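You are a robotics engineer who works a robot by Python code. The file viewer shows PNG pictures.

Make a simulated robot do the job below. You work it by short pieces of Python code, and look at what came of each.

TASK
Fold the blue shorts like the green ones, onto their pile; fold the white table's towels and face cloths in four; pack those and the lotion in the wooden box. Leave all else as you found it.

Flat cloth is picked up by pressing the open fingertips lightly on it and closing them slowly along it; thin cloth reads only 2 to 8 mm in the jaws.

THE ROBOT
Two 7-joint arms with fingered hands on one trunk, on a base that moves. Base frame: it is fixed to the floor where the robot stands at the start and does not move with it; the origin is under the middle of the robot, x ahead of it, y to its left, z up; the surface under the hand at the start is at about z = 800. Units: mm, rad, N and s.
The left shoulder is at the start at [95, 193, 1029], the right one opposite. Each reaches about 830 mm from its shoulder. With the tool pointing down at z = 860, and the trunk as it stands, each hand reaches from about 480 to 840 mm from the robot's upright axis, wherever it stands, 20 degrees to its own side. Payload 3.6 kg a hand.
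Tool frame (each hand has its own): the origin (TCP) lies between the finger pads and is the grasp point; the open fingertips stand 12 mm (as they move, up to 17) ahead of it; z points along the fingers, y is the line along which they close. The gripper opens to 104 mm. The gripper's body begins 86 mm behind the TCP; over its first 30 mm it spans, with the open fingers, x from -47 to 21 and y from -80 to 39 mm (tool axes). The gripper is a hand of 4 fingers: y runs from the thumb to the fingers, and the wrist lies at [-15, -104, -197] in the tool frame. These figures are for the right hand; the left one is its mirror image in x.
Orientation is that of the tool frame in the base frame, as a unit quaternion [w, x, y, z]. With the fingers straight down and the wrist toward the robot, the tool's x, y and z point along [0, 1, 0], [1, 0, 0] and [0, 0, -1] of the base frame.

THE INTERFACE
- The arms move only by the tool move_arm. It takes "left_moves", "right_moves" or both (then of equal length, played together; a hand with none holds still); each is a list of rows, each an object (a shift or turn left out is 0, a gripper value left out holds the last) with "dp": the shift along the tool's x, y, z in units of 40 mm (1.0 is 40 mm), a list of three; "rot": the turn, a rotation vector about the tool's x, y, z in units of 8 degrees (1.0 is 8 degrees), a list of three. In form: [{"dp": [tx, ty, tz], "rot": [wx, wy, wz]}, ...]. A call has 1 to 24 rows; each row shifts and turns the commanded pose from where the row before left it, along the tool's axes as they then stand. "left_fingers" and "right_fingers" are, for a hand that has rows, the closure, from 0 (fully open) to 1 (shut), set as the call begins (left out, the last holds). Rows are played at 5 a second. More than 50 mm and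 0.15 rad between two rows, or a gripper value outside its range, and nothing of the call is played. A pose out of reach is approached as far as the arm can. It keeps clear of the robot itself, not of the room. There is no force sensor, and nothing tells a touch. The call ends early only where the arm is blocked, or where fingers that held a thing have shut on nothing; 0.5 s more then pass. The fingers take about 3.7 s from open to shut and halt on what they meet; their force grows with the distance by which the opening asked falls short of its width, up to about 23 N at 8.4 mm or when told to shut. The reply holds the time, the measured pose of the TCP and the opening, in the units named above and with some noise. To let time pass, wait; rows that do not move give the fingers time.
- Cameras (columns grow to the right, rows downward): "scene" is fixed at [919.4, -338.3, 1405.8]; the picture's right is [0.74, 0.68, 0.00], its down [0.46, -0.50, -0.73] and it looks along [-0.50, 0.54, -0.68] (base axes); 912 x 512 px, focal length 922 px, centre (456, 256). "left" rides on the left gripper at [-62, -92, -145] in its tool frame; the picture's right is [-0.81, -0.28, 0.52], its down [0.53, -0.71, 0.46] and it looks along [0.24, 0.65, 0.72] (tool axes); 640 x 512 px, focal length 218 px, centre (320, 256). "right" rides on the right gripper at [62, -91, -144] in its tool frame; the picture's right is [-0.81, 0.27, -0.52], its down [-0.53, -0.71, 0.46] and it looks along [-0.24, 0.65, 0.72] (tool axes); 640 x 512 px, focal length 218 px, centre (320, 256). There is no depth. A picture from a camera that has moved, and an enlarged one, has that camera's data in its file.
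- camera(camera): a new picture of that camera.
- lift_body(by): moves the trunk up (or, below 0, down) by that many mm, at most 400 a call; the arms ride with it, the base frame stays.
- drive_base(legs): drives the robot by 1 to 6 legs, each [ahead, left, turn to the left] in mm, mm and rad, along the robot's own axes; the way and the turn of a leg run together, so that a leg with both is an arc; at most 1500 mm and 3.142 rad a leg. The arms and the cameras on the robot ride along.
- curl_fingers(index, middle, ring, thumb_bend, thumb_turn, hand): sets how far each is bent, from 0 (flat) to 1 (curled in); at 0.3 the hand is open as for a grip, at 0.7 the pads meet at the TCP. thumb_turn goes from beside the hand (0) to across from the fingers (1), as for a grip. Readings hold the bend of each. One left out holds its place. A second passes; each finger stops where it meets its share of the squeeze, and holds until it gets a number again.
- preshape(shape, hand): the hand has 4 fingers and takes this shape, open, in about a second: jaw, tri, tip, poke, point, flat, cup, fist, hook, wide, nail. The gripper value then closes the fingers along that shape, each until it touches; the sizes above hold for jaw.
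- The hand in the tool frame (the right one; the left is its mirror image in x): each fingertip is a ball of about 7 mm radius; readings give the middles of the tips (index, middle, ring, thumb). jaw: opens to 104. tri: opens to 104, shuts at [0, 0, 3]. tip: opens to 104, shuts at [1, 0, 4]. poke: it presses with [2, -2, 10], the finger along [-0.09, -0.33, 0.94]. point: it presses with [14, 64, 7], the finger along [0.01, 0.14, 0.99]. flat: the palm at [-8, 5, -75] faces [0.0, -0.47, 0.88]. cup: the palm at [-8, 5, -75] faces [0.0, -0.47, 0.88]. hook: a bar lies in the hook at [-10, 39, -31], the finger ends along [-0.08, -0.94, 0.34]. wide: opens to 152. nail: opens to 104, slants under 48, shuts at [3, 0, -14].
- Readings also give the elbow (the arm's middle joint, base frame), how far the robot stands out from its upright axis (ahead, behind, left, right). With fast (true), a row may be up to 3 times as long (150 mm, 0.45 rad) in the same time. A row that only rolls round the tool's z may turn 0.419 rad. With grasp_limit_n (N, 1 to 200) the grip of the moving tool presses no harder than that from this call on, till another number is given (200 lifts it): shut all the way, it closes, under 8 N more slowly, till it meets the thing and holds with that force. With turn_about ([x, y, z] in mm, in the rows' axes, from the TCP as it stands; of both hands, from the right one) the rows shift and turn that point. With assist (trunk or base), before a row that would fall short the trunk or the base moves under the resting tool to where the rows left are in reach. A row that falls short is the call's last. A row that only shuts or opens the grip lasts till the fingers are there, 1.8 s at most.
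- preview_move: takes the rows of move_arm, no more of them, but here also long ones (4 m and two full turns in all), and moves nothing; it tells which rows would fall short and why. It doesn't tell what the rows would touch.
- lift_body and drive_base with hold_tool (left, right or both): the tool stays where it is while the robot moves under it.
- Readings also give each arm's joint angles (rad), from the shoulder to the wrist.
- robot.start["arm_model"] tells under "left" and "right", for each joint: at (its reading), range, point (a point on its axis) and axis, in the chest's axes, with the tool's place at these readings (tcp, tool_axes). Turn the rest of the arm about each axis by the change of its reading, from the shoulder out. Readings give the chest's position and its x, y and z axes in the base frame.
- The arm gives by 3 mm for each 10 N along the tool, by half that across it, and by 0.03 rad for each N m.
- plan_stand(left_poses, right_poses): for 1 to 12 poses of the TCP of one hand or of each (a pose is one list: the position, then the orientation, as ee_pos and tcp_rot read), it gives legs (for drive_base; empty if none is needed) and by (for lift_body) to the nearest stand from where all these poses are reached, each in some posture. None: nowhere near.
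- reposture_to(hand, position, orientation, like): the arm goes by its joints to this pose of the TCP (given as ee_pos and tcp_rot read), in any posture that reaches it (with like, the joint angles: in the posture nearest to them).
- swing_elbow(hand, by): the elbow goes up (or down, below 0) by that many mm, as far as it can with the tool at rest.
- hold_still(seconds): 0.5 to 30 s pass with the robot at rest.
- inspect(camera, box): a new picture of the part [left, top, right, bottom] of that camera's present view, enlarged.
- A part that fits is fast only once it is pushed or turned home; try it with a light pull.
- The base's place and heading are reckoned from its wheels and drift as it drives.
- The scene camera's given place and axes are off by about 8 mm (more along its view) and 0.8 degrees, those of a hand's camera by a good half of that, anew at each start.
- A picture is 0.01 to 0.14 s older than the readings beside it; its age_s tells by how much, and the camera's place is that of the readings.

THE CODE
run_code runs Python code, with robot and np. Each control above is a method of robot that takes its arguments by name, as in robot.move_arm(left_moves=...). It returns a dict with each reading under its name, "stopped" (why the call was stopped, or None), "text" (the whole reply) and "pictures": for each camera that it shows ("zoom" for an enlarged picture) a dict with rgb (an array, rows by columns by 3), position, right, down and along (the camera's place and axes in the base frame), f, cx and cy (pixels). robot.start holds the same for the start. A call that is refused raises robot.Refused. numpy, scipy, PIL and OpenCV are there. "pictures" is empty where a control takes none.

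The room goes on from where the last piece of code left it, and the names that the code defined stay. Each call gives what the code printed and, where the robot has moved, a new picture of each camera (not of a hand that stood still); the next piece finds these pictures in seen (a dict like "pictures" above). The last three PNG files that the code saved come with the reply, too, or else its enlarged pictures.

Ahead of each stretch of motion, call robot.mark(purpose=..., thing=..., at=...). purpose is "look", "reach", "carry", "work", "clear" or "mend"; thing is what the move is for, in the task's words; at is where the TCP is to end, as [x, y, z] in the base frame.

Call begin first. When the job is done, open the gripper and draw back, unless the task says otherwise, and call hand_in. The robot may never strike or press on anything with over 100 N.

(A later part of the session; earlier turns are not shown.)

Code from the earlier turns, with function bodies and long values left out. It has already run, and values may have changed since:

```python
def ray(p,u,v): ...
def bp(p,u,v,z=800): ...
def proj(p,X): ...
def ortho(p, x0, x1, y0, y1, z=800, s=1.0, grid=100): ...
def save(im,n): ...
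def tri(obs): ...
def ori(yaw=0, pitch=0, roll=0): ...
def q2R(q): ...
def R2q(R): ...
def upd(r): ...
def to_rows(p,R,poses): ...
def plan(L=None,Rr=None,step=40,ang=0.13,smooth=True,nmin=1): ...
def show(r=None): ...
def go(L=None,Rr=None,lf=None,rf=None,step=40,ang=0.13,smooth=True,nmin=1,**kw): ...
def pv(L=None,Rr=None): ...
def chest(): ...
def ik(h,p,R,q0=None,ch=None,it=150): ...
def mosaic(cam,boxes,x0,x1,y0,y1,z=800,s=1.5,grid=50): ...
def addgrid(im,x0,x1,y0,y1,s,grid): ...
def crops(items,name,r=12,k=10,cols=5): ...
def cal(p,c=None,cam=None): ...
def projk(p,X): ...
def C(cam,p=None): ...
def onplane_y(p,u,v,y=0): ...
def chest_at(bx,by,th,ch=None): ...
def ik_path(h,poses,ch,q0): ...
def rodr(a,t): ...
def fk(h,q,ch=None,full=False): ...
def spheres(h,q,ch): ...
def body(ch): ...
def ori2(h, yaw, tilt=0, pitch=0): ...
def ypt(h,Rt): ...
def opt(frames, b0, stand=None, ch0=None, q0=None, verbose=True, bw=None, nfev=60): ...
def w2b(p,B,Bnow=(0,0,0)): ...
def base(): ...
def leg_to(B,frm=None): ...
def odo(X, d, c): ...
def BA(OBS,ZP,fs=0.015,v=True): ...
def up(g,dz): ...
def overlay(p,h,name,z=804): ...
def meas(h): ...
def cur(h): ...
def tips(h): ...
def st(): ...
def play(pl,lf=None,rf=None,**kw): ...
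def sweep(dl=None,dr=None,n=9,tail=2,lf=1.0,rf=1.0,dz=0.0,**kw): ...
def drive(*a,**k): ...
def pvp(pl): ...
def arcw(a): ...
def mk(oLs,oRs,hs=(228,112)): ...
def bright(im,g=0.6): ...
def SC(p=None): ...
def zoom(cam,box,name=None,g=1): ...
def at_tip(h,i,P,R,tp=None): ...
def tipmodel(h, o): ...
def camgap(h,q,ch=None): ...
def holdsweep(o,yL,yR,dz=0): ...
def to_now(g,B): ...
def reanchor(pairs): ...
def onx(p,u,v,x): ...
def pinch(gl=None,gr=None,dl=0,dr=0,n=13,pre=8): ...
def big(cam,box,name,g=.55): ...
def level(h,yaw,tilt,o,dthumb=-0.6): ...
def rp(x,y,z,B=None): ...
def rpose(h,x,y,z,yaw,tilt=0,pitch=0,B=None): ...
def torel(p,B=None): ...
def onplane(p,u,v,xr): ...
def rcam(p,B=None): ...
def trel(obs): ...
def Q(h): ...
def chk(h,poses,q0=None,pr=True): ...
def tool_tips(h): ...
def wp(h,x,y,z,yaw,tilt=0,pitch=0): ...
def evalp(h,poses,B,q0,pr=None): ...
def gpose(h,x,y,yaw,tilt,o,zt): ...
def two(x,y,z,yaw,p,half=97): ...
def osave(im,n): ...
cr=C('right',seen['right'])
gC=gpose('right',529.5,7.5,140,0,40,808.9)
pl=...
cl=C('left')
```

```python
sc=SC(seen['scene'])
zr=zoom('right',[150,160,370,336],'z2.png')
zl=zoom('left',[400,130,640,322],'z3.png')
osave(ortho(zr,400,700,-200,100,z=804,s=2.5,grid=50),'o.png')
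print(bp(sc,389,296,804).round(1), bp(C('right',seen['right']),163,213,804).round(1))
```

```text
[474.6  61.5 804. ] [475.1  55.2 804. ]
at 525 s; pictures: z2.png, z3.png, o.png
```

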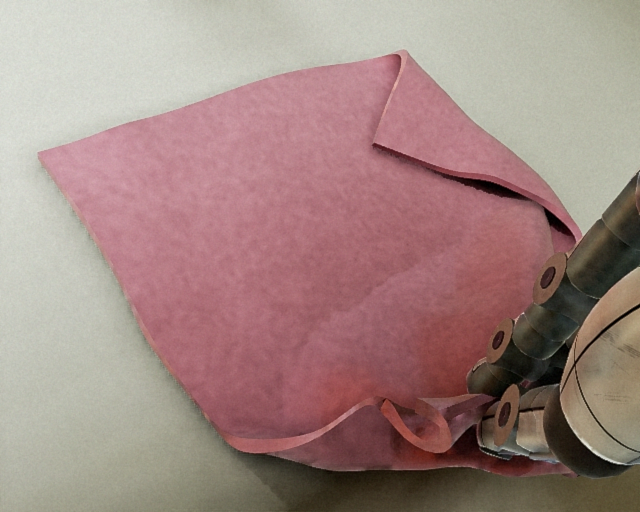

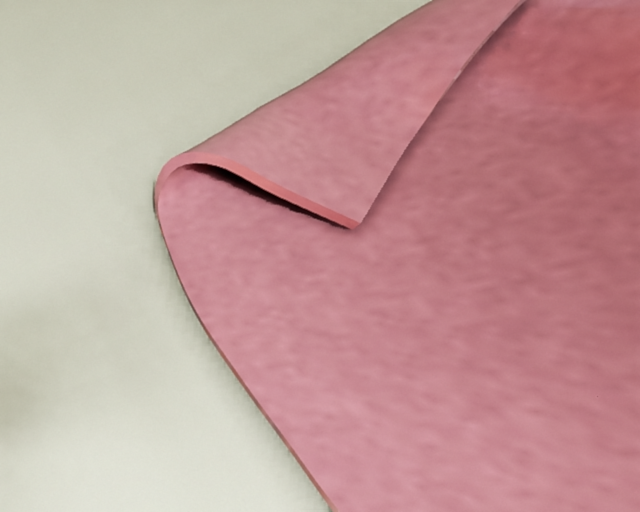

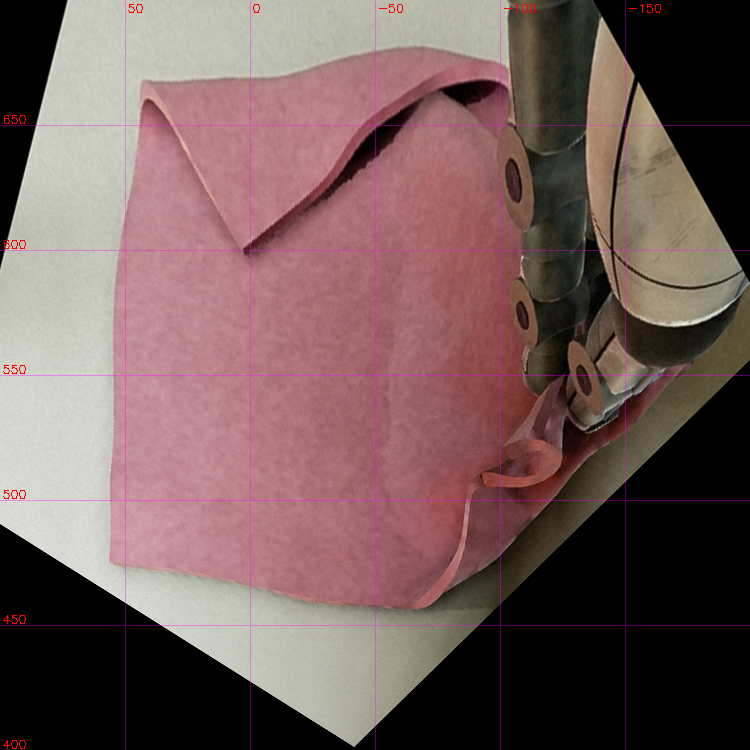

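```python
gD=gpose('left',486,31,-6,0,40,808.7)
robot.mark(purpose='mend',thing='pink face cloth corner',at=[486,31,813])
pl=plan([wp('left',500,70,862,-2,0,1),up(gD,14)],None,step=30)
print(pvp(pl))
r=play(pl)
pinch(gD,None,0,0,n=9,pre=6)
st(); print(tool_tips('left').round(1))
```

```text
7 rows; every row is in reach
True
left [485.7  30.8 813.8] d [-0.3 -0.2  1.2] [-5.9  0.1  1.2] open 38.9 j [1.775, 0.6, -1.649, 2.126, 0.529, -1.436, 1.522]
   tips [[511.5, 22.7, 810.1], [513.0, 38.9, 810.6], [516.8, 55.1, 813.5], [458.4, 33.5, 810.3]]
right [ 500.  -113.9  880.4] d [0. 0. 0.] [20.  -0.1 -0.1] open 0.0 j [1.578, 0.888, -1.152, 2.196, 0.813, -1.326, 0.878]
   tips [[498.8, -108.0, 876.8], [508.5, -123.9, 876.7], [509.2, -140.1, 880.2], [491.9, -120.1, 876.9]]
t 527.4 base [10.   1.1 -0. ] stopped None
left [485.3  30.7 814.8] d [-0.7 -0.3  2.2] [-5.8  0.1  1.2] open 0.0 j [1.777, 0.6, -1.648, 2.128, 0.532, -1.438, 1.524]
   tips [[489.6, 23.3, 810.1], [490.4, 40.0, 810.1], [488.0, 56.5, 813.4], [477.8, 32.8, 810.5]]
right [ 499.8 -114.   880.5] d [0. 0. 0.] [20.  -0.1 -0.1] open 0.0 j [1.578, 0.888, -1.152, 2.196, 0.813, -1.326, 0.878]
   tips [[498.6, -108.1, 876.9], [508.3, -124.0, 876.8], [509.0, -140.2, 880.3], [491.7, -120.2, 877.0]]
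t 531.3 base [10.   1.1 -0. ] stopped None
[[-6.9, 4.9, 4.8], [9.8, 4.0, 4.8], [25.9, 0.0, 1.5], [1.3, -7.8, 4.1]] [[5.9, 0.9, 3.6], [-12.3, 4.6, 3.7], [-27.8, -0.3, 0.2], [-3.1, -9.7, 3.5]]
left [485.3  30.7 814.8] d [-0.7 -0.3  2.2] [-5.8  0.1  1.2] open 0.0 j [1.777, 0.6, -1.648, 2.128, 0.532, -1.438, 1.524]
   tips [[489.6, 23.3, 810.1], [490.4, 40.0, 810.1], [488.0, 56.5, 813.4], [477.8, 32.8, 810.5]]
right [ 499.8 -114.   880.5] d [0. 0. 0.] [20.  -0.1 -0.1] open 0.0 j [1.578, 0.888, -1.152, 2.196, 0.813, -1.326, 0.878]
   tips [[498.6, -108.1, 876.9], [508.3, -124.0, 876.8], [509.0, -140.2, 880.3], [491.7, -120.2, 877.0]]
t 531.3 base [10.   1.1 -0. ] stopped None
[[-6.9  4.9  4.8]
 [ 9.8  4.   4.8]
 [25.9 -0.   1.5]
 [ 1.3 -7.8  4.1]]
at 531 s; pictures: scene, left
```

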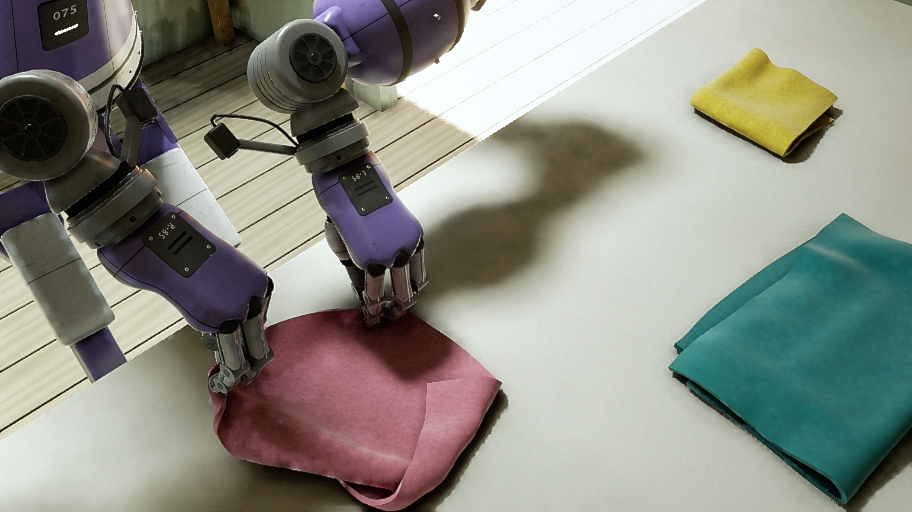

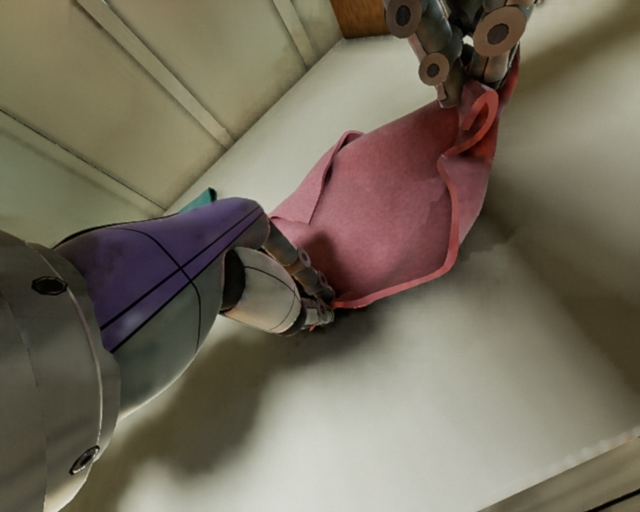

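```python
robot.mark(purpose='mend',thing='pink face cloth',at=[510,85,1085])
pl=plan([wp('left',500,62,930,-6,0,2),wp('left',510,85,1085,-6,0,8)],[wp('right',505,-116,950,14,0,2),wp('right',510,-115,1085,6,0,8)],step=28)
print(pvp(pl))
r=play(pl)
st(); print(tool_tips('left').round(1),tool_tips('right').round(1))
```

```text
10 rows; every row is in reach
True
left [ 509.8   85.6 1085.1] d [0. 0. 0.] [-5.9 -0.3  7.9] open 0.0 j [2.279, 0.768, -1.278, 2.175, 1.155, -1.613, 1.248]
   tips [[514.2, 78.1, 1080.8], [514.0, 98.0, 1082.3], [516.9, 112.4, 1085.9], [506.6, 86.0, 1083.6]]
right [ 509.7 -114.9 1084.3] d [0. 0. 0.] [ 5.9 -0.1  8. ] open 0.0 j [1.997, 0.749, -0.941, 2.194, 1.056, -1.792, 1.093]
   tips [[510.5, -108.9, 1080.9], [515.6, -126.5, 1080.8], [512.3, -142.6, 1084.0], [501.4, -118.8, 1080.4]]
t 533.8 base [10.   1.1 -0. ] stopped None
[[-7.   4.5  5. ]
 [12.8  2.5  3.1]
 [27.4  4.4 -0.4]
 [ 0.1 -3.4  1. ]] [[  5.9   0.9   3.6]
 [-12.1   4.1   4.1]
 [-27.8  -0.3   0.2]
 [ -3.   -9.1   2.7]]
at 534 s; pictures: scene, right, left
```

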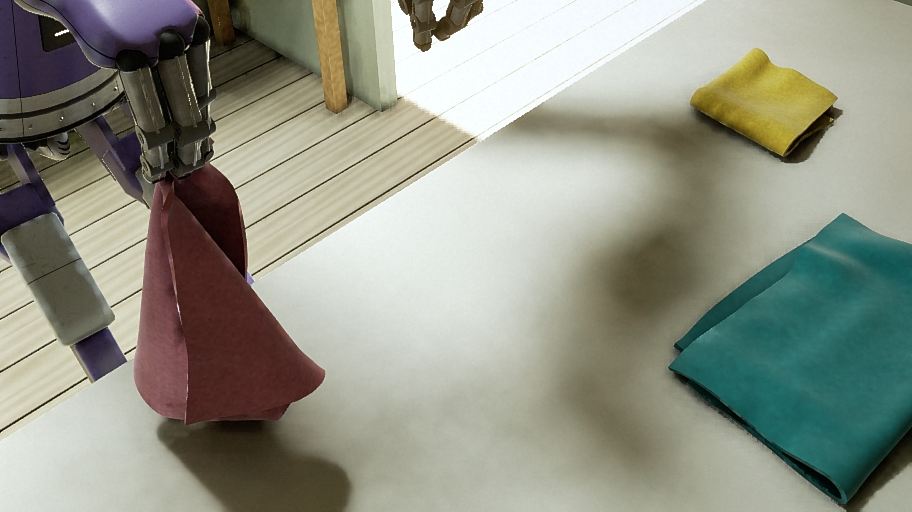

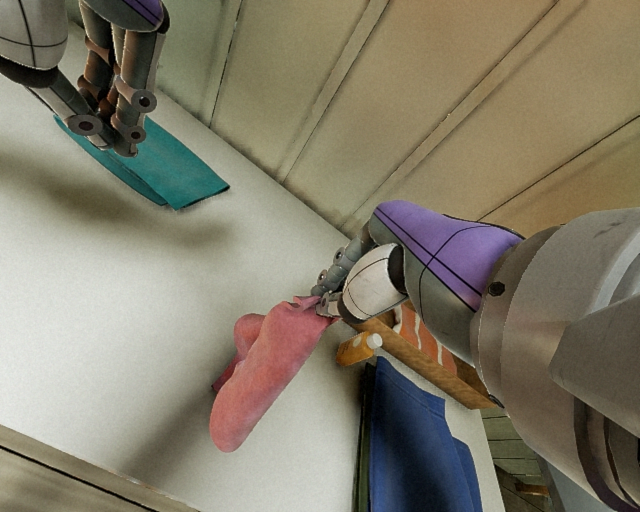

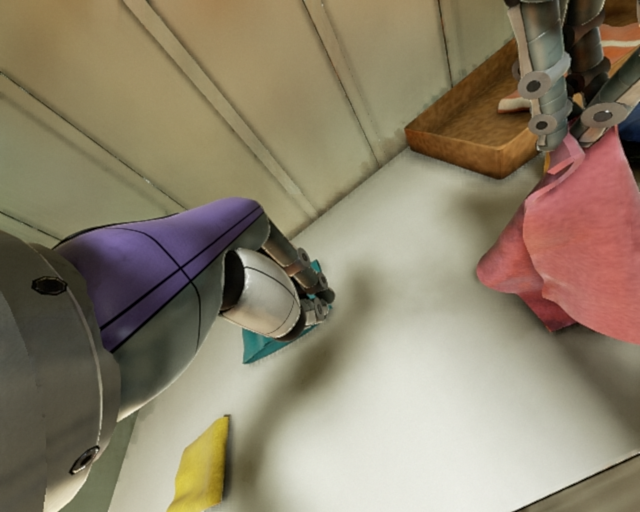

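```python
sc=SC(seen['scene'])
zs=zoom('scene',[60,150,420,440],'z1.png',g=0.7)
zl=zoom('left',[420,110,640,350],'z2.png',g=0.8)
zr=zoom('right',[180,280,380,460],'z3.png',g=0.8)
print(zs['rgb'].shape,zl['rgb'].shape,zr['rgb'].shape)
```

```text
(512, 912, 3) (512, 640, 3) (512, 640, 3)
at 538 s; pictures: z1.png, z2.png, z3.png
```

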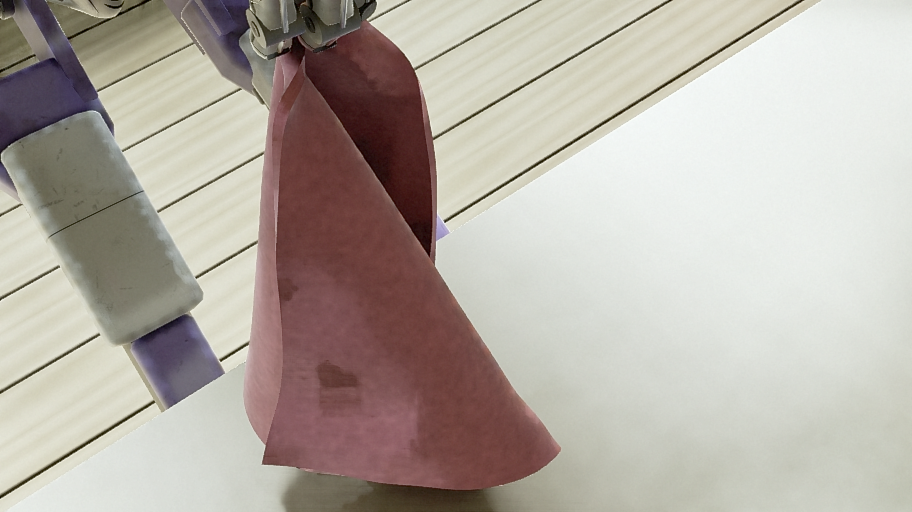

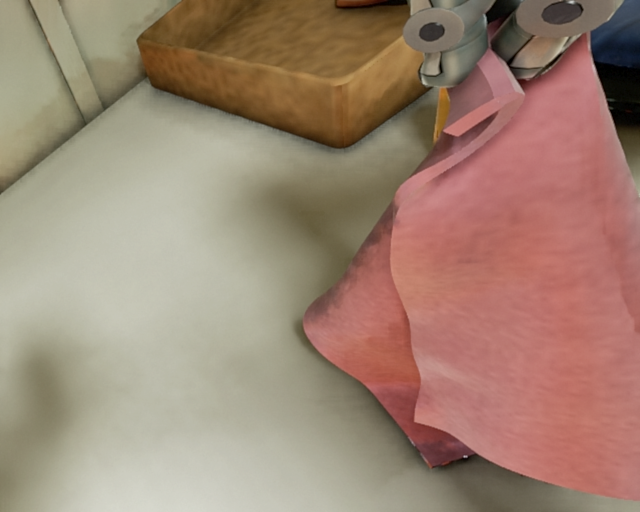

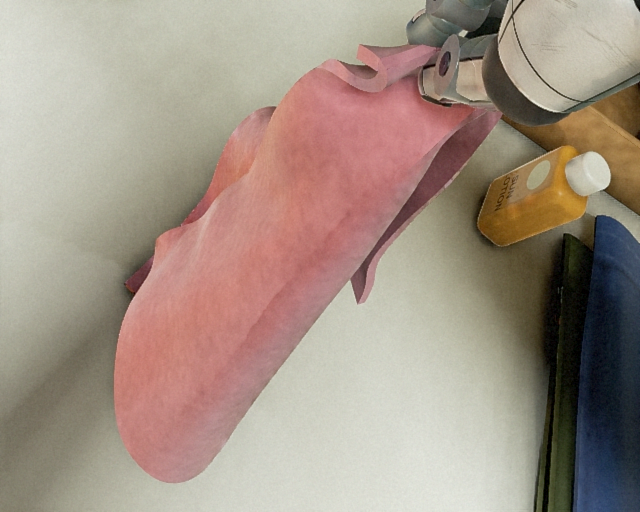

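```python
zs2=zs
print(zs['position'],sc['position'])
print('B',tri([(zs,263,463),(zr,362,302)]))
print('D',tri([(zl,415,420),(zr,157,238)]))
print('A',tri([(zl,430,466),(zr,126,286)]))
print('C',tri([(zl,447,133),(zr,360,46)]))
print('bend',tri([(zl,398,190),(zr,325,62)]))
print('lobe',tri([(zl,303,322),(zs,560,452)]))
for X in ([500,-60,850],):
    print(proj(zs,np.array(X)))
```

```text
[ 924.45667633 -319.66271308 1407.78310832] [ 924.45667633 -319.66271308 1407.78310832]
B (array([ 502.77240125, -192.56814092,  900.01318097]), [array([-6.4,  0.7]), array([-2.8, -4.2])])
D (array([491.88571685, -93.92694687, 865.57042462]), [array([2.8, 2.7]), array([ 2.6, -3.4])])
A (array([ 483.78062156, -100.21769787,  798.03876032]), [array([2.9, 2.8]), array([ 2.6, -3.6])])
C (array([ 496.08942268,  -93.18571623, 1076.35626385]), [array([-0.2, -0.1]), array([-0.1,  0.1])])
bend (array([ 508.18723625,  -92.43503242, 1044.85586793]), [array([2.3, 2.5]), array([ 2.3, -2.9])])
lobe (array([572.77610667, -98.1476821 , 879.08954066]), [array([ 1. , -0.2]), array([ 1.5, -0.3])])
(array([528.91258755, 354.72966773]), np.float64(732.5010461123117))
at 538 s; pictures: none, as the robot has not moved
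```

```python
robot.mark(purpose='mend',thing='pink face cloth',at=[490,-320,885])
L=[wp('left',505,50,1040,-8,0,6),wp('left',500,10,985,-10,0,4),wp('left',497,-25,935,-12,0,2)]
R=[wp('right',505,-175,1022,6,0,6),wp('right',497,-250,950,6,0,3),wp('right',490,-320,885,6,0,0)]
pl=plan(L,R,step=26)
print(pvp(pl))
r=play(pl,0.575,None)
st(); print(tool_tips('right').round(1))
```

```text
12 rows; every row is in reach
True
left [497.3 -24.9 935.1] d [0. 0. 0.] [-11.9   0.1   1.9] open 42.8 j [2.046, 0.456, -1.517, 2.093, 0.864, -1.522, 1.424]
   tips [[524.9, -36.3, 931.3], [528.4, -20.2, 932.0], [531.4, -4.5, 936.2], [468.4, -18.1, 931.0]]
right [ 490.3 -321.5  885.2] d [0. 0. 0.] [6.2 0.2 0.3] open 0.0 j [1.417, 1.456, -1.011, 2.143, 1.035, -0.974, 0.7]
   tips [[490.6, -315.5, 881.6], [495.5, -332.6, 881.7], [493.0, -349.2, 885.1], [481.6, -325.5, 882.5]]
t 541.7 base [10.   1.1 -0. ] stopped None
[[  5.9   0.9   3.6]
 [-11.6   4.    3.6]
 [-27.8  -0.3   0.2]
 [ -3.   -9.1   2.7]]
at 542 s; pictures: scene, right, left
```

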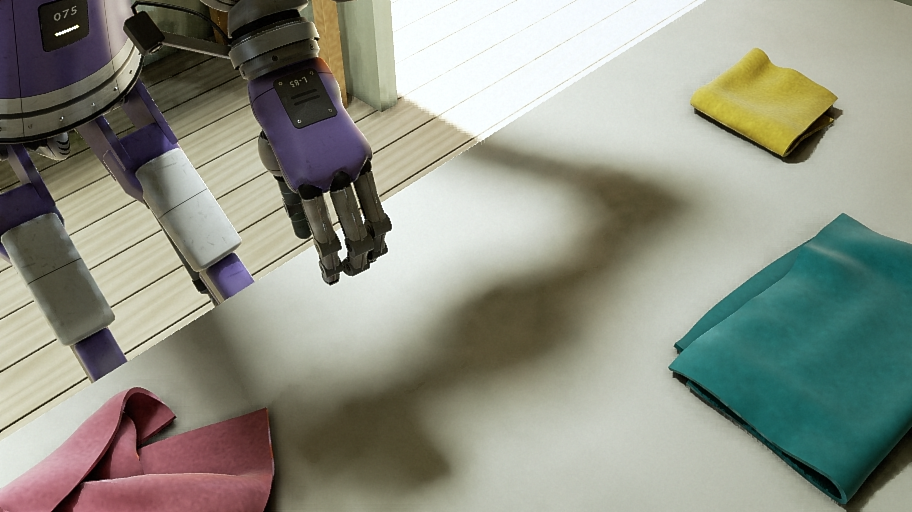

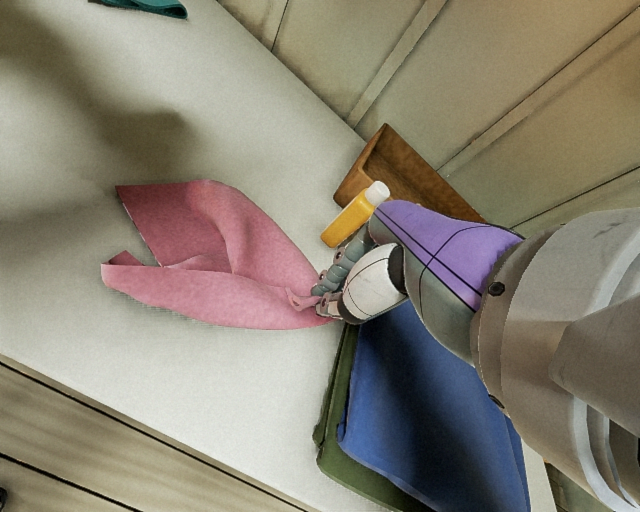

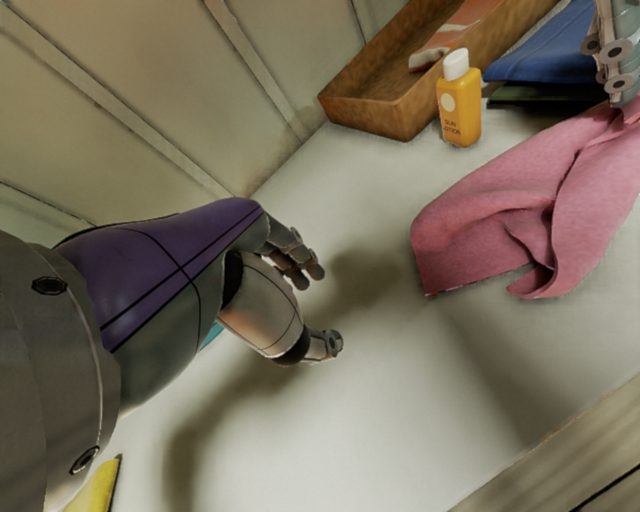

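```python
sc=SC(seen['scene'])
zs=zoom('scene',[0,350,290,512],'z1.png',g=0.8)
zl=zoom('left',[400,120,640,312],'z2.png',g=0.9)
zr=zoom('right',[80,150,340,358],'z3.png',g=0.9)
```

```text
at 542 s; pictures: z1.png, z2.png, z3.png
```

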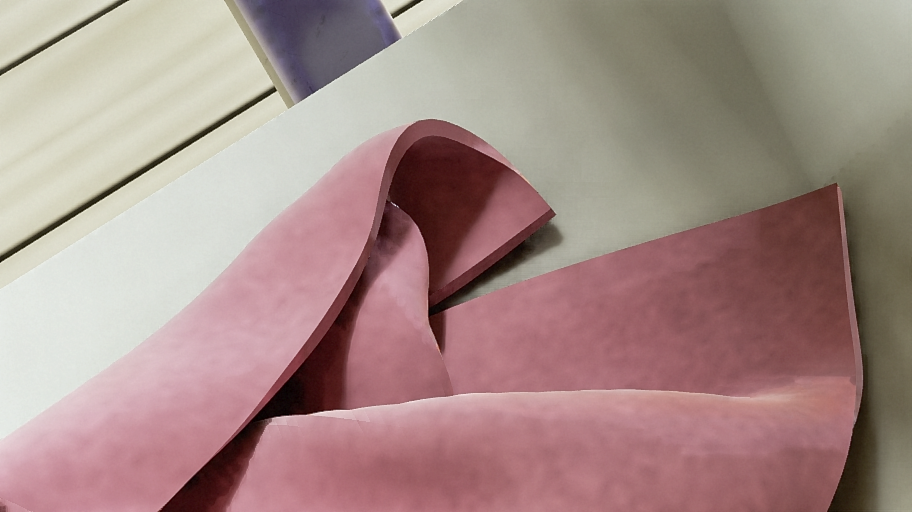

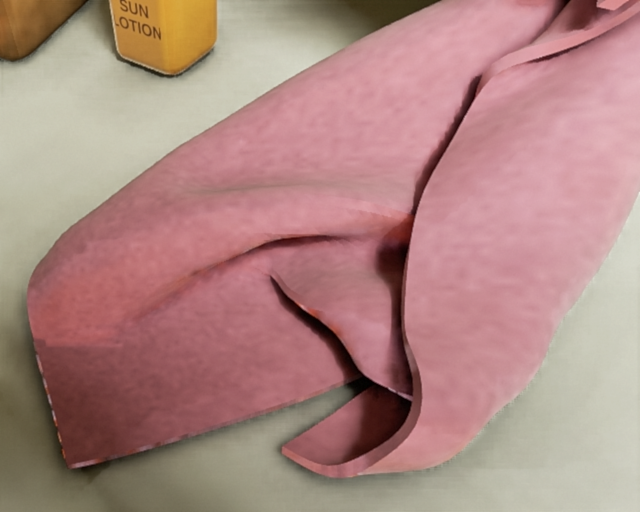

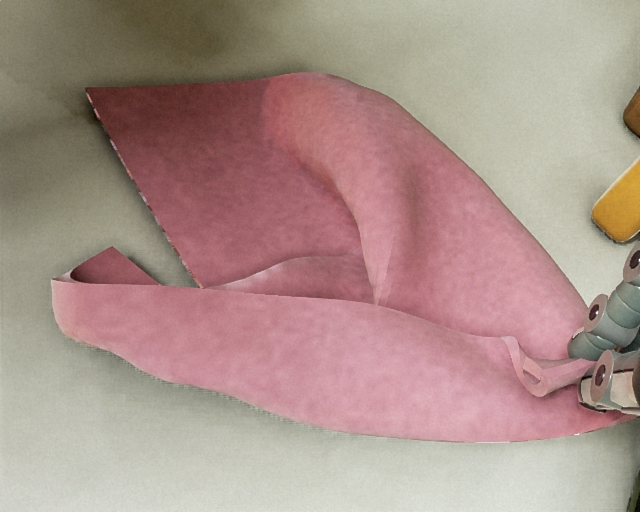

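```python
print('D',tri([(zs,555,213),(zl,282,450),(zr,113,246)]))
print('A',tri([(zs,838,184),(zl,70,467),(zr,87,88)]))
def dens(P,n=30):
    P=np.array(P,float); out=[]
    for a,b in zip(P[:-1],P[1:]):
        for t in np.linspace(0,1,n,endpoint=False): out.append(a+(b-a)*t)
    return np.array(out)
rimS=[(555,213),(530,185),(500,157),(460,131),(425,126),(400,143),(383,190),(368,245),(335,305),(290,367),(240,428)]
rimL=dens([(282,450),(305,465),(335,473),(370,463),(400,442),(417,410),(414,370),(405,330),(406,270),(414,215),(440,150),(480,85)])
rimR=dens([(113,246),(75,268),(53,281),(100,285),(200,288),(300,296),(380,306),(440,328),(510,338)])
for uv in rimS:
    best=None
    for z in np.arange(800,900,1.0):
        X=bp(zs,*uv,z)
        a=np.min(np.linalg.norm(rimL-proj(zl,X)[0],axis=1)); b=np.min(np.linalg.norm(rimR-proj(zr,X)[0],axis=1))
        if best is None or a*a+b*b<best[0]: best=(a*a+b*b,X.round(0),round(a,1),round(b,1))
    print(uv,best[1:])
print('bottom of curl', bp(zs,432,312,803).round(0), bp(zl,375,385,803).round(0), bp(zr,165,285,803).round(0))
print('outer', bp(zl,440,465,806).round(0), bp(zr,70,340,806).round(0))
```

```text
D (array([ 454.13628004, -160.2057988 ,  812.70597912]), [array([-10.6,  13.9]), array([-2.8, -1.8]), array([-15.1,  -5.9])])
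A (array([ 499.20730839, -103.41665421,  810.46440187]), [array([-7.4, 13.2]), array([-1.7, -1. ]), array([-12. ,  -6.5])])
(555, 213) (array([ 452., -156.,  812.]), np.float64(13.1), np.float64(24.7))
(530, 185) (array([ 443., -156.,  816.]), np.float64(9.4), np.float64(28.9))
(500, 157) (array([ 437., -159.,  825.]), np.float64(0.5), np.float64(35.3))
(460, 131) (array([ 432., -164.,  837.]), np.float64(6.9), np.float64(39.5))
(425, 126) (array([ 430., -171.,  844.]), np.float64(6.8), np.float64(26.3))
(400, 143) (array([ 431., -179.,  845.]), np.float64(0.7), np.float64(0.2))
(383, 190) (array([ 437., -189.,  841.]), np.float64(3.1), np.float64(2.2))
(368, 245) (array([ 448., -200.,  839.]), np.float64(6.7), np.float64(1.4))
(335, 305) (array([ 458., -215.,  840.]), np.float64(0.4), np.float64(1.0))
(290, 367) (array([ 469., -232.,  844.]), np.float64(3.2), np.float64(3.5))
(240, 428) (array([ 478., -249.,  847.]), np.float64(4.3), np.float64(3.3))
bottom of curl [ 448. -192.  803.] [ 453. -203.  803.] [ 457. -182.  803.]
outer [ 423. -188.  806.] [ 426. -179.  806.]
at 542 s; pictures: none, as the robot has not moved
```

```python
zl_old=zl
gD=gpose('left',434,-170,-15,0,44,814)
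robot.mark(purpose='mend',thing='pink face cloth corner',at=[434,-170,818])
pl=plan([wp('left',455,-115,905,-14,0,2),up(gD,58)],None,step=30)
print(pvp(pl))
print(pvp(plan([wp('left',455,-115,905,-14,0,2),up(gD,58),gD],None,step=30)))
r=play(pl)
st()
zl=zoom('left',[270,250,450,394],'z2.png',g=0.9)
```

```text
6 rows; every row is in reach
True
8 rows; every row is in reach
True
left [ 433.3 -170.   875.5] d [0. 0. 0.] [-15.2   0.2   1.4] open 42.8 j [1.941, -0.019, -1.639, 1.864, 0.724, -1.597, 1.621]
   tips [[460.1, -183.0, 871.5], [464.6, -167.1, 872.2], [468.5, -151.6, 876.4], [404.8, -161.5, 871.7]]
right [ 490.2 -321.4  885.3] d [0. 0. 0.] [6.2 0.3 0.3] open 0.0 j [1.415, 1.454, -1.012, 2.143, 1.031, -0.974, 0.702]
   tips [[490.5, -315.5, 881.7], [495.4, -332.5, 881.8], [492.9, -349.1, 885.3], [481.5, -325.4, 882.6]]
t 543.5 base [10.   1.1 -0. ] stopped None
at 544 s; pictures: scene, left, z2.png
```

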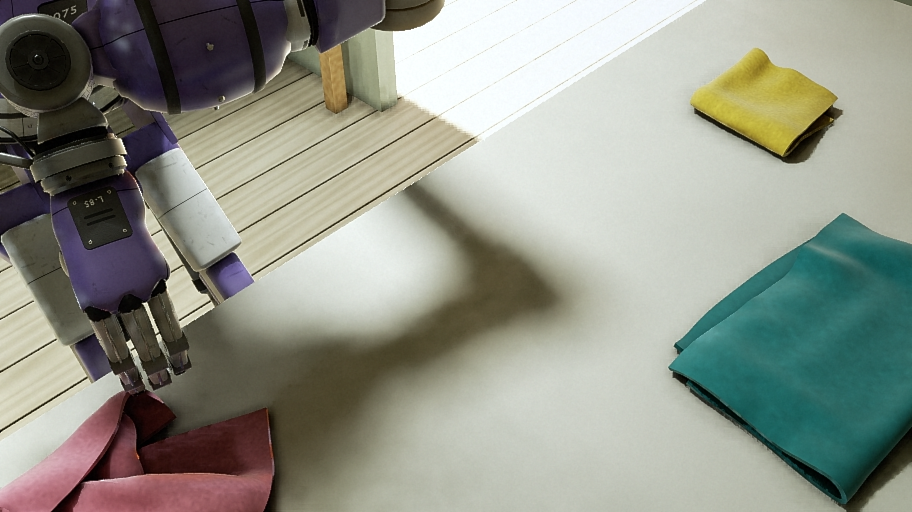

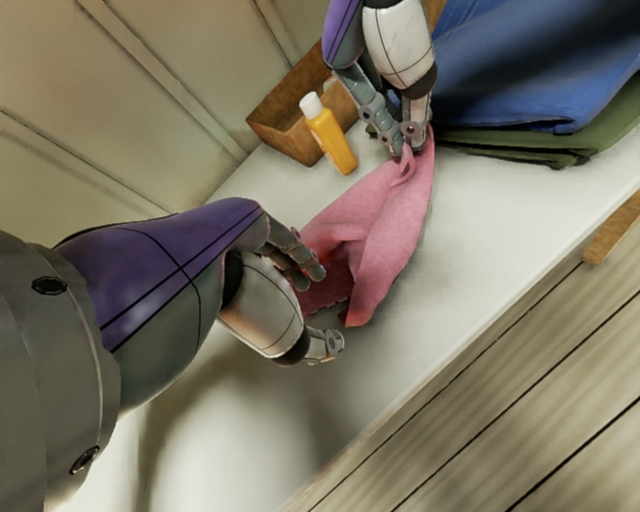

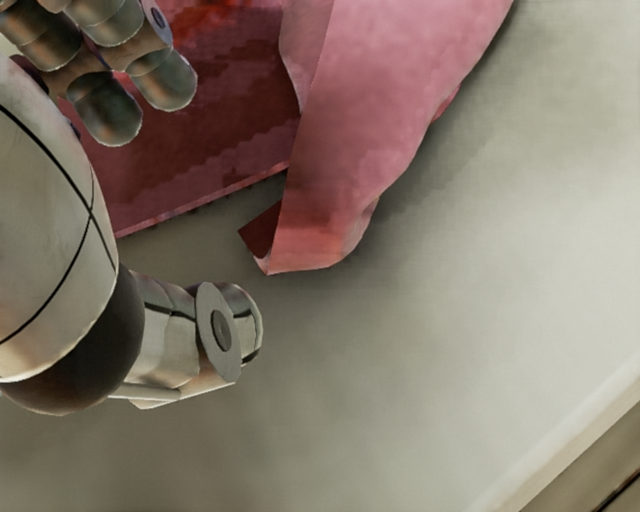

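```python
print('D',tri([(zl,238,232),(zl_old,282,450)]))
rim2=dens([(238,232),(255,258),(268,273),(276,230),(287,175),(298,125),(318,60),(335,0)])
for uv in [(282,450),(305,465),(335,473),(370,463),(400,442),(417,410),(414,370),(405,330),(406,270)]:
    best=None
    for z in np.arange(802,880,1.0):
        X=bp(zl_old,*uv,z)
        a=np.min(np.linalg.norm(rim2-proj(zl,X)[0],axis=1)); b=np.min(np.linalg.norm(dens(rimS)-proj(zs,X+np.array([0,0,0]))[0],axis=1))
        if best is None or a*a+b*b/16<best[0]: best=(a*a+b*b/16,X.round(0),round(a,1),round(b,1))
    print(uv,best[1:])
print('outer',[bp(zl,*uv,815).round(0) for uv in [(330,268),(365,230),(378,198),(430,130)]])
print('A edge',[bp(zl,*uv,803).round(0) for uv in [(118,236),(288,168)]])
```

```text
D (array([ 454.14673151, -161.28051275,  811.25169311]), [array([0.5, 2.7]), array([-0.7, -2.2])])
(282, 450) (array([ 454., -161.,  811.]), np.float64(2.2), np.float64(22.0))
(305, 465) (array([ 445., -161.,  811.]), np.float64(0.9), np.float64(23.4))
(335, 473) (array([ 437., -162.,  817.]), np.float64(2.2), np.float64(23.0))
(370, 463) (array([ 431., -166.,  832.]), np.float64(1.4), np.float64(12.2))
(400, 442) (array([ 430., -174.,  838.]), np.float64(0.4), np.float64(13.1))
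(417, 410) (array([ 432., -182.,  844.]), np.float64(1.2), np.float64(4.3))
(414, 370) (array([ 441., -193.,  845.]), np.float64(1.2), np.float64(9.5))
(405, 330) (array([ 451., -205.,  842.]), np.float64(0.5), np.float64(5.6))
(406, 270) (array([ 465., -225.,  841.]), np.float64(0.5), np.float64(5.8))
outer [array([ 425., -177.,  815.]), array([ 426., -191.,  815.]), array([ 430., -200.,  815.]), array([ 434., -223.,  815.])]
A edge [array([ 491., -125.,  803.]), array([ 464., -185.,  803.])]
at 544 s; pictures: none, as the robot has not moved
```

```python
gD=gpose('left',429.5,-179,-8,0,30,816)
robot.mark(purpose='mend',thing='pink face cloth corner',at=[429.5,-179,820])
r=go([up(gD,36),gD],None,lf=0.72,step=10)
st()
r=sweep(dl=0,dr=None,n=6,tail=2,lf=1.0,rf=None)
print(tool_tips('left').round(1))
r=go([wp('left',445,-160,862,-8,0,1)],None,step=12)
st(); print(tool_tips('left').round(1))
zl=zoom('left',[270,230,450,374],'z2.png',g=0.9)
```

```text
left [ 429.1 -178.9  819.8] d [-0.4  0.1 -0.1] [-8.  -0.2  1.5] open 28.6 j [1.738, -0.079, -1.651, 1.756, 0.532, -1.67, 1.667]
   tips [[449.1, -188.1, 816.7], [452.5, -171.3, 816.1], [455.4, -155.4, 820.2], [407.5, -175.5, 816.3]]
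right [ 490.3 -321.   885.3] d [0. 0. 0.] [6.2 0.3 0.3] open 0.0 j [1.417, 1.454, -1.011, 2.143, 1.031, -0.976, 0.702]
   tips [[490.6, -315.1, 881.7], [495.5, -332.1, 881.8], [493.0, -348.7, 885.3], [481.6, -325.0, 882.6]]
t 545.3 base [10.   1.1 -0. ] stopped None
[[-7.5  3.4  4. ]
 [10.4  5.8  4. ]
 [26.4 -0.6  0.4]
 [-1.2 -9.2  2.9]]
left [ 445.  -159.9  862.3] d [0. 0. 0.] [-8.1 -0.3  0.8] open 0.0 j [1.799, -0.014, -1.552, 1.824, 0.613, -1.712, 1.6]
   tips [[447.4, -167.8, 858.4], [452.3, -150.4, 858.3], [448.1, -133.7, 861.8], [435.8, -159.8, 859.3]]
right [ 490.2 -321.1  885.3] d [0. 0. 0.] [6.  0.3 0.3] open 0.0 j [1.417, 1.454, -1.011, 2.143, 1.031, -0.976, 0.702]
   tips [[490.5, -315.2, 881.7], [495.4, -332.2, 881.8], [492.8, -348.8, 885.3], [481.5, -325.0, 882.6]]
t 550.1 base [10.   1.1 -0. ] stopped None
[[-7.5  3.4  4. ]
 [10.4  5.8  4. ]
 [26.4 -0.6  0.4]
 [-1.2 -9.2  2.9]]
at 550 s; pictures: scene, left, z2.png
```

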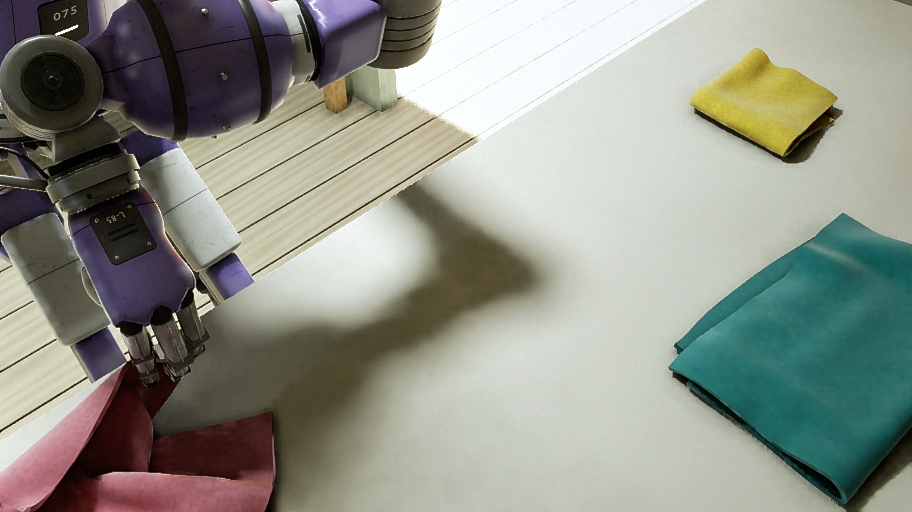

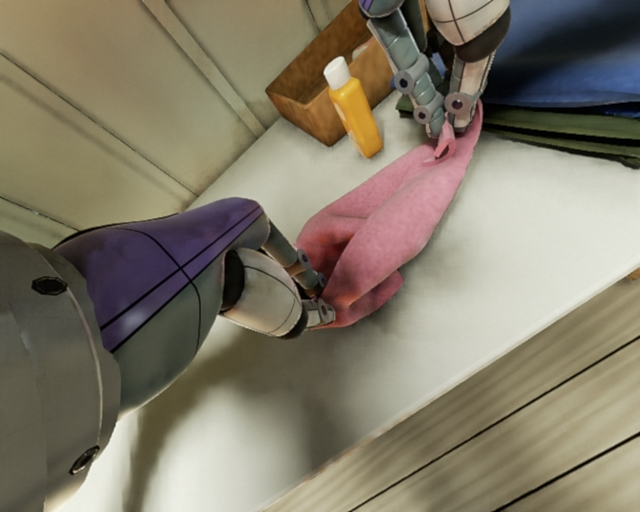

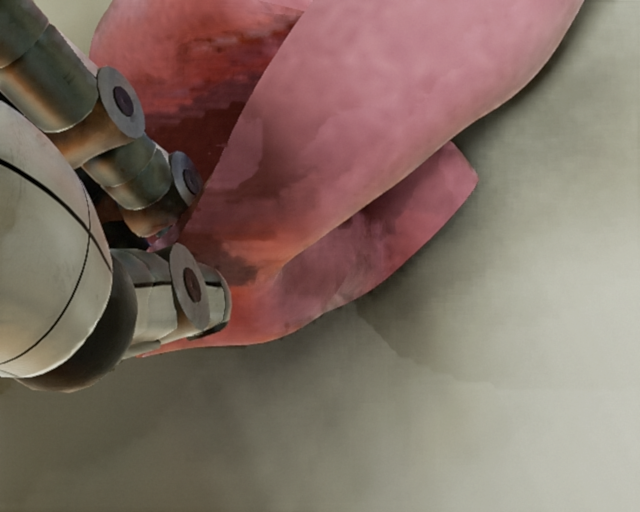

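```python
robot.mark(purpose='mend',thing='pink face cloth',at=[540,80,1085])
pl=plan([wp('left',485,-75,965,-8,0,4),wp('left',540,78,1085,-6,0,8)],[wp('right',500,-250,975,6,0,4),wp('right',540,-108,1085,6,0,8)],step=30)
print(pvp(pl))
r=play(pl)
st(); print(tool_tips('left').round(1),tool_tips('right').round(1))
```

```text
12 rows; every row is in reach
True
left [ 539.2   78.3 1085.6] d [0. 0. 0.] [-5.8  0.1  7.8] open 0.0 j [2.166, 0.684, -1.171, 2.059, 1.068, -1.665, 1.15]
   tips [[543.2, 70.3, 1081.4], [545.2, 89.0, 1081.8], [541.3, 104.6, 1085.2], [531.6, 78.1, 1081.2]]
right [ 541.5 -107.  1086.1] d [0. 0. 0.] [ 6.1 -0.2  7.4] open 0.0 j [1.997, 0.688, -0.956, 2.061, 1.012, -1.758, 1.018]
   tips [[542.2, -101.0, 1082.7], [547.1, -118.1, 1083.0], [544.2, -134.7, 1085.8], [533.2, -110.9, 1082.2]]
t 552.9 base [10.   1.2 -0. ] stopped None
[[-7.6  4.2  4.8]
 [11.2  4.3  4.4]
 [26.4 -0.6  0.4]
 [-1.  -8.1  3.3]] [[  5.9   0.9   3.6]
 [-11.6   4.    3.6]
 [-27.8  -0.3   0.2]
 [ -3.   -9.1   2.7]]
at 553 s; pictures: scene, right, left
```

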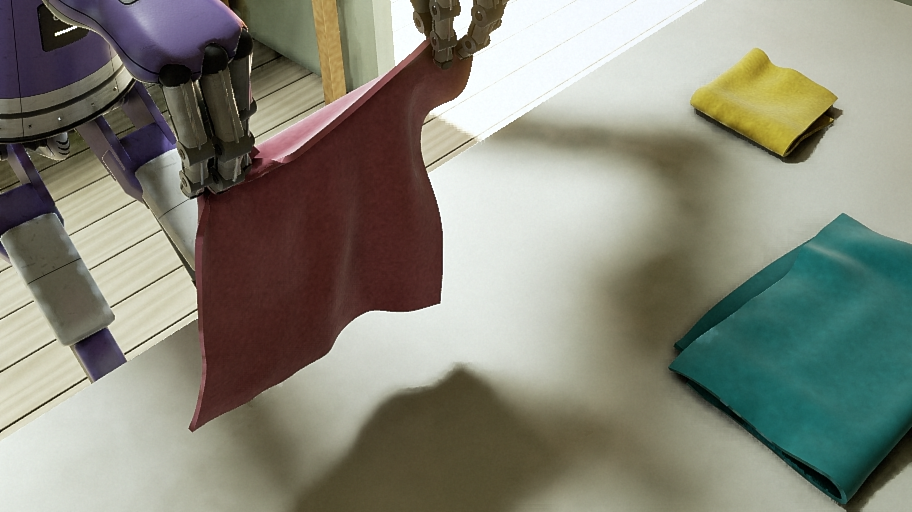

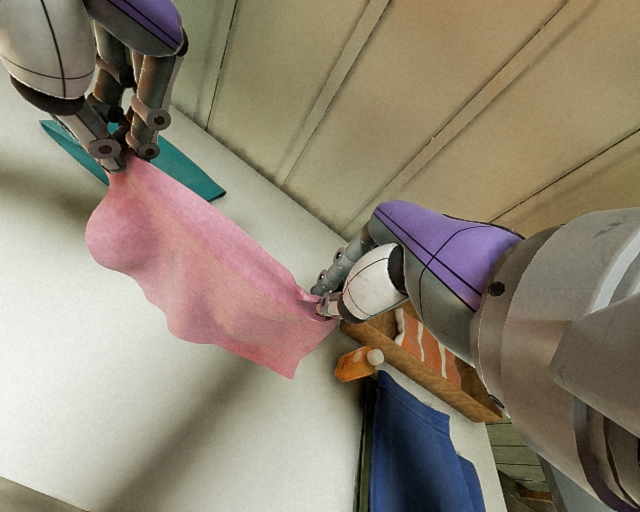

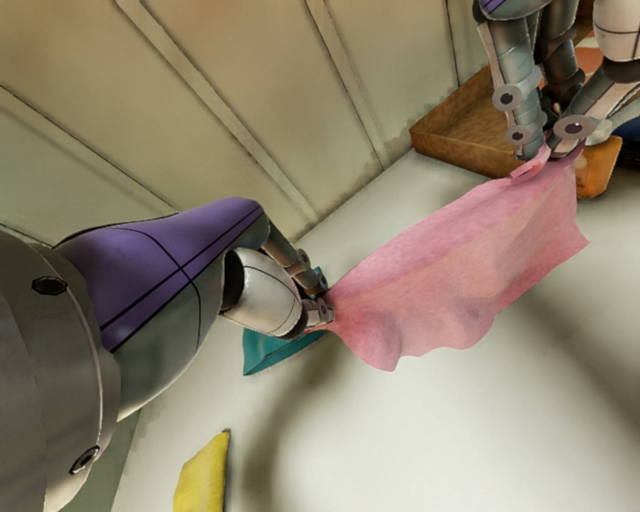

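```python
sc=SC(seen['scene']); cr=C('right',seen['right']); cl=C('left',seen['left'])
print('B',tri([(sc,192,431),(cr,293,378),(cl,590,242)]))
print('B rl',tri([(cr,293,378),(cl,590,242)]))
zs=zoom('scene',[160,20,500,220],'z1.png',g=0.6)
zl=zoom('left',[470,110,620,230],'z2.png',g=0.9)
zr=zoom('right',[60,130,240,274],'z3.png',g=0.9)
for z in (820,840,860,880): print(z,bp(sc,441,303,z).round(0))
```

```text
B (array([ 540.18475053, -180.43555852,  901.36994775]), [array([-1.4, -0.1]), array([-0.1, -0.1]), array([-1.1,  0.2])])
B rl (array([ 538.98981432, -179.50481349,  903.98851798]), [array([-0.1,  0.1]), array([-0.1, -0.1])])
820 [527.  77. 820.]
840 [541.  64. 840.]
860 [554.  50. 860.]
880 [568.  37. 880.]
at 555 s; pictures: z1.png, z2.png, z3.png
```

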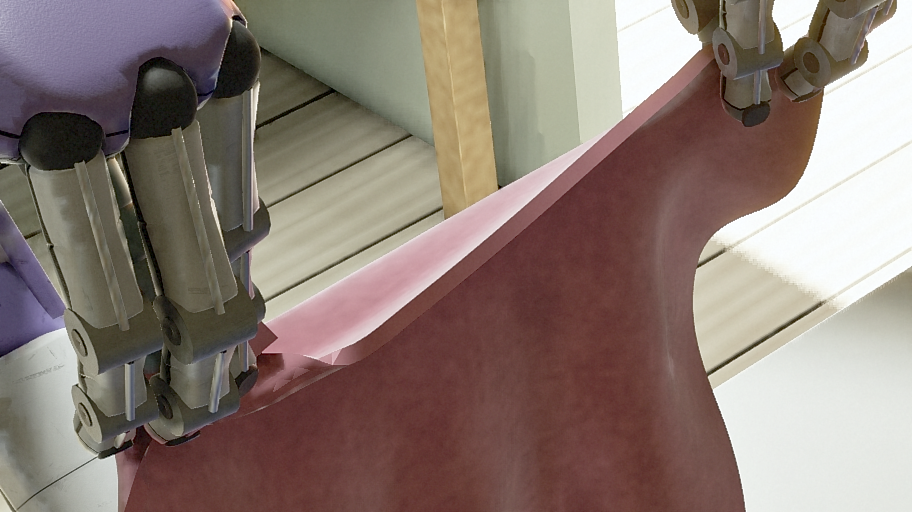

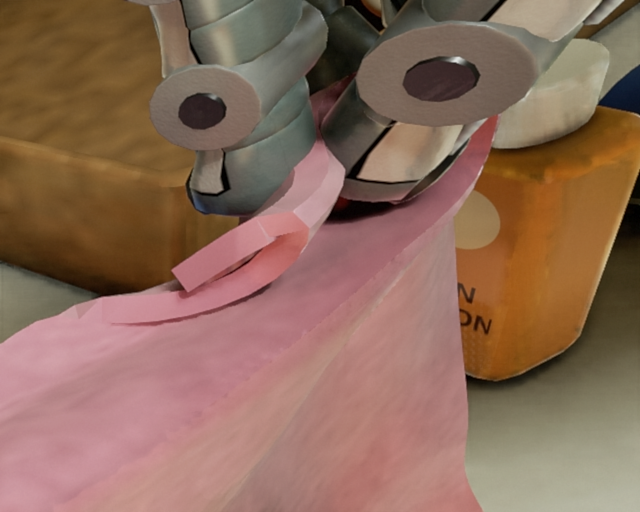

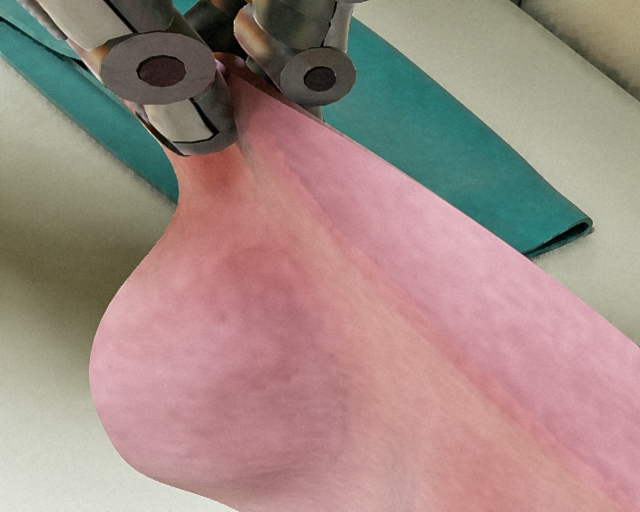

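```python
robot.mark(purpose='work',thing='pink face cloth',at=[650,62,1062])
pl=plan([wp('left',650,60,1062,-4,0,6)],[wp('right',650,-120,1012,4,0,6)],step=18)
print(pvp(pl))
r=play(pl)
st(); print(tool_tips('left').round(1),tool_tips('right').round(1))
```

```text
8 rows; every row is in reach
True
left [ 650.2   59.1 1061.4] d [0. 0. 0.] [-4.5  0.2  6.1] open 0.0 j [2.138, 0.487, -1.246, 1.573, 0.974, -1.477, 0.937]
   tips [[654.3, 51.2, 1057.1], [655.0, 70.7, 1057.9], [651.7, 85.5, 1061.0], [642.4, 58.7, 1057.3]]
right [ 650.5 -119.1 1013.2] d [0. 0. 0.] [ 4.  -0.1  6.2] open 0.0 j [1.897, 0.6, -1.059, 1.669, 0.845, -1.475, 0.831]
   tips [[651.4, -113.1, 1009.7], [655.7, -130.4, 1010.0], [652.2, -146.9, 1012.9], [642.0, -122.7, 1009.5]]
t 556.7 base [10.1  1.1 -0. ] stopped None
[[-7.6  4.2  4.8]
 [11.9  3.5  3.9]
 [26.4 -0.6  0.4]
 [-1.  -8.1  3.3]] [[  5.9   0.9   3.6]
 [-11.6   4.    3.6]
 [-27.8  -0.3   0.2]
 [ -3.   -9.1   2.7]]
at 557 s; pictures: scene, right, left
```

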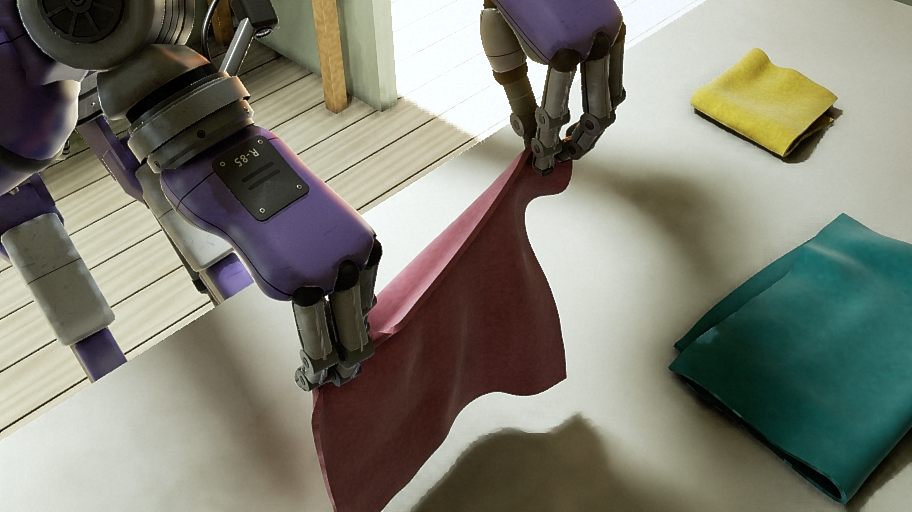

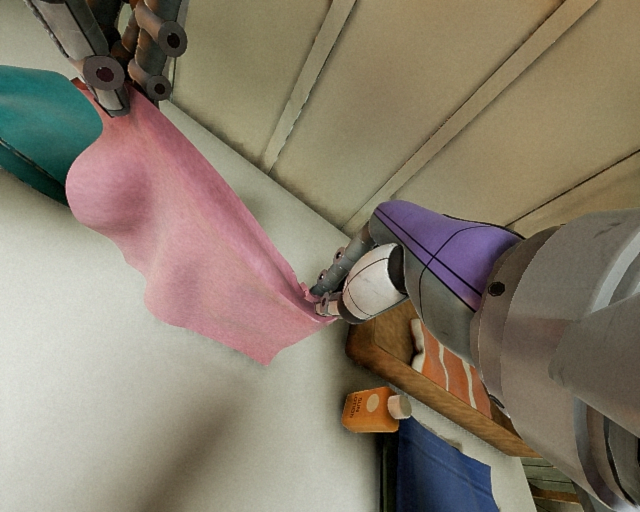

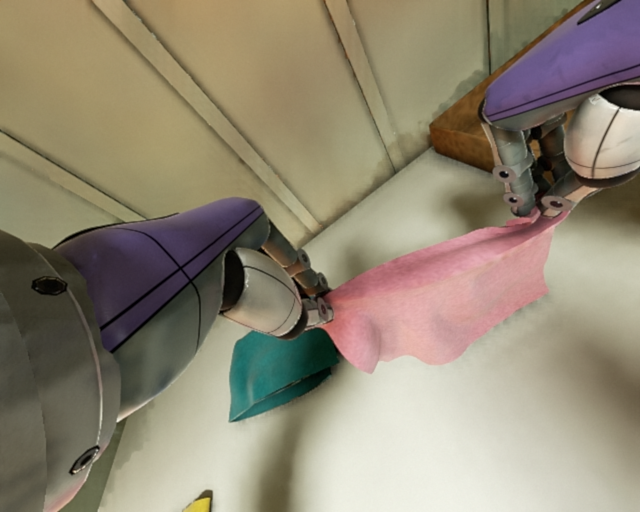

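```python
cr=C('right',seen['right']); cl=C('left',seen['left'])
print('B',tri([(cr,266,365),(cl,549,291)]))
robot.mark(purpose='work',thing='pink face cloth',at=[490,60,915])
L=[wp('left',635,60,1030,-4,0,6),wp('left',560,60,965,-4,0,6),wp('left',490,60,918,-4,0,6)]
R=[wp('right',635,-120,980,4,0,6),wp('right',560,-120,915,4,0,6),wp('right',490,-120,868,4,0,6)]
pl=plan(L,R,step=20)
print(pvp(pl))
r=play(pl)
st(); print(tool_tips('left').round(1),tool_tips('right').round(1))
```

```text
B (array([ 640.14545774, -147.14535615,  830.88810273]), [array([ 0.7, -0.7]), array([0.5, 1. ])])
12 rows; every row is in reach
True
left [489.7  58.8 917.6] d [0. 0. 0.] [-3.7 -0.1  6. ] open 0.0 j [1.848, 0.698, -1.403, 2.297, 0.672, -1.621, 1.44]
   tips [[493.9, 50.9, 913.3], [494.4, 70.4, 914.1], [490.9, 85.2, 917.1], [482.8, 58.5, 914.3]]
right [ 490.8 -120.2  867.7] d [0. 0. 0.] [ 4.  -0.3  6.5] open 0.0 j [1.496, 0.871, -1.199, 2.32, 0.49, -1.494, 1.241]
   tips [[491.7, -114.2, 864.3], [496.0, -131.5, 864.5], [492.5, -148.0, 867.3], [482.3, -123.8, 864.0]]
t 560.3 base [10.   1.1 -0. ] stopped None
[[-7.6  4.2  4.8]
 [11.9  3.5  3.9]
 [26.4 -0.6  0.4]
 [-0.7 -7.2  2.6]] [[  5.9   0.9   3.6]
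 [-11.6   4.    3.6]
 [-27.8  -0.3   0.2]
 [ -3.   -9.1   2.7]]
at 560 s; pictures: scene, right, left
```

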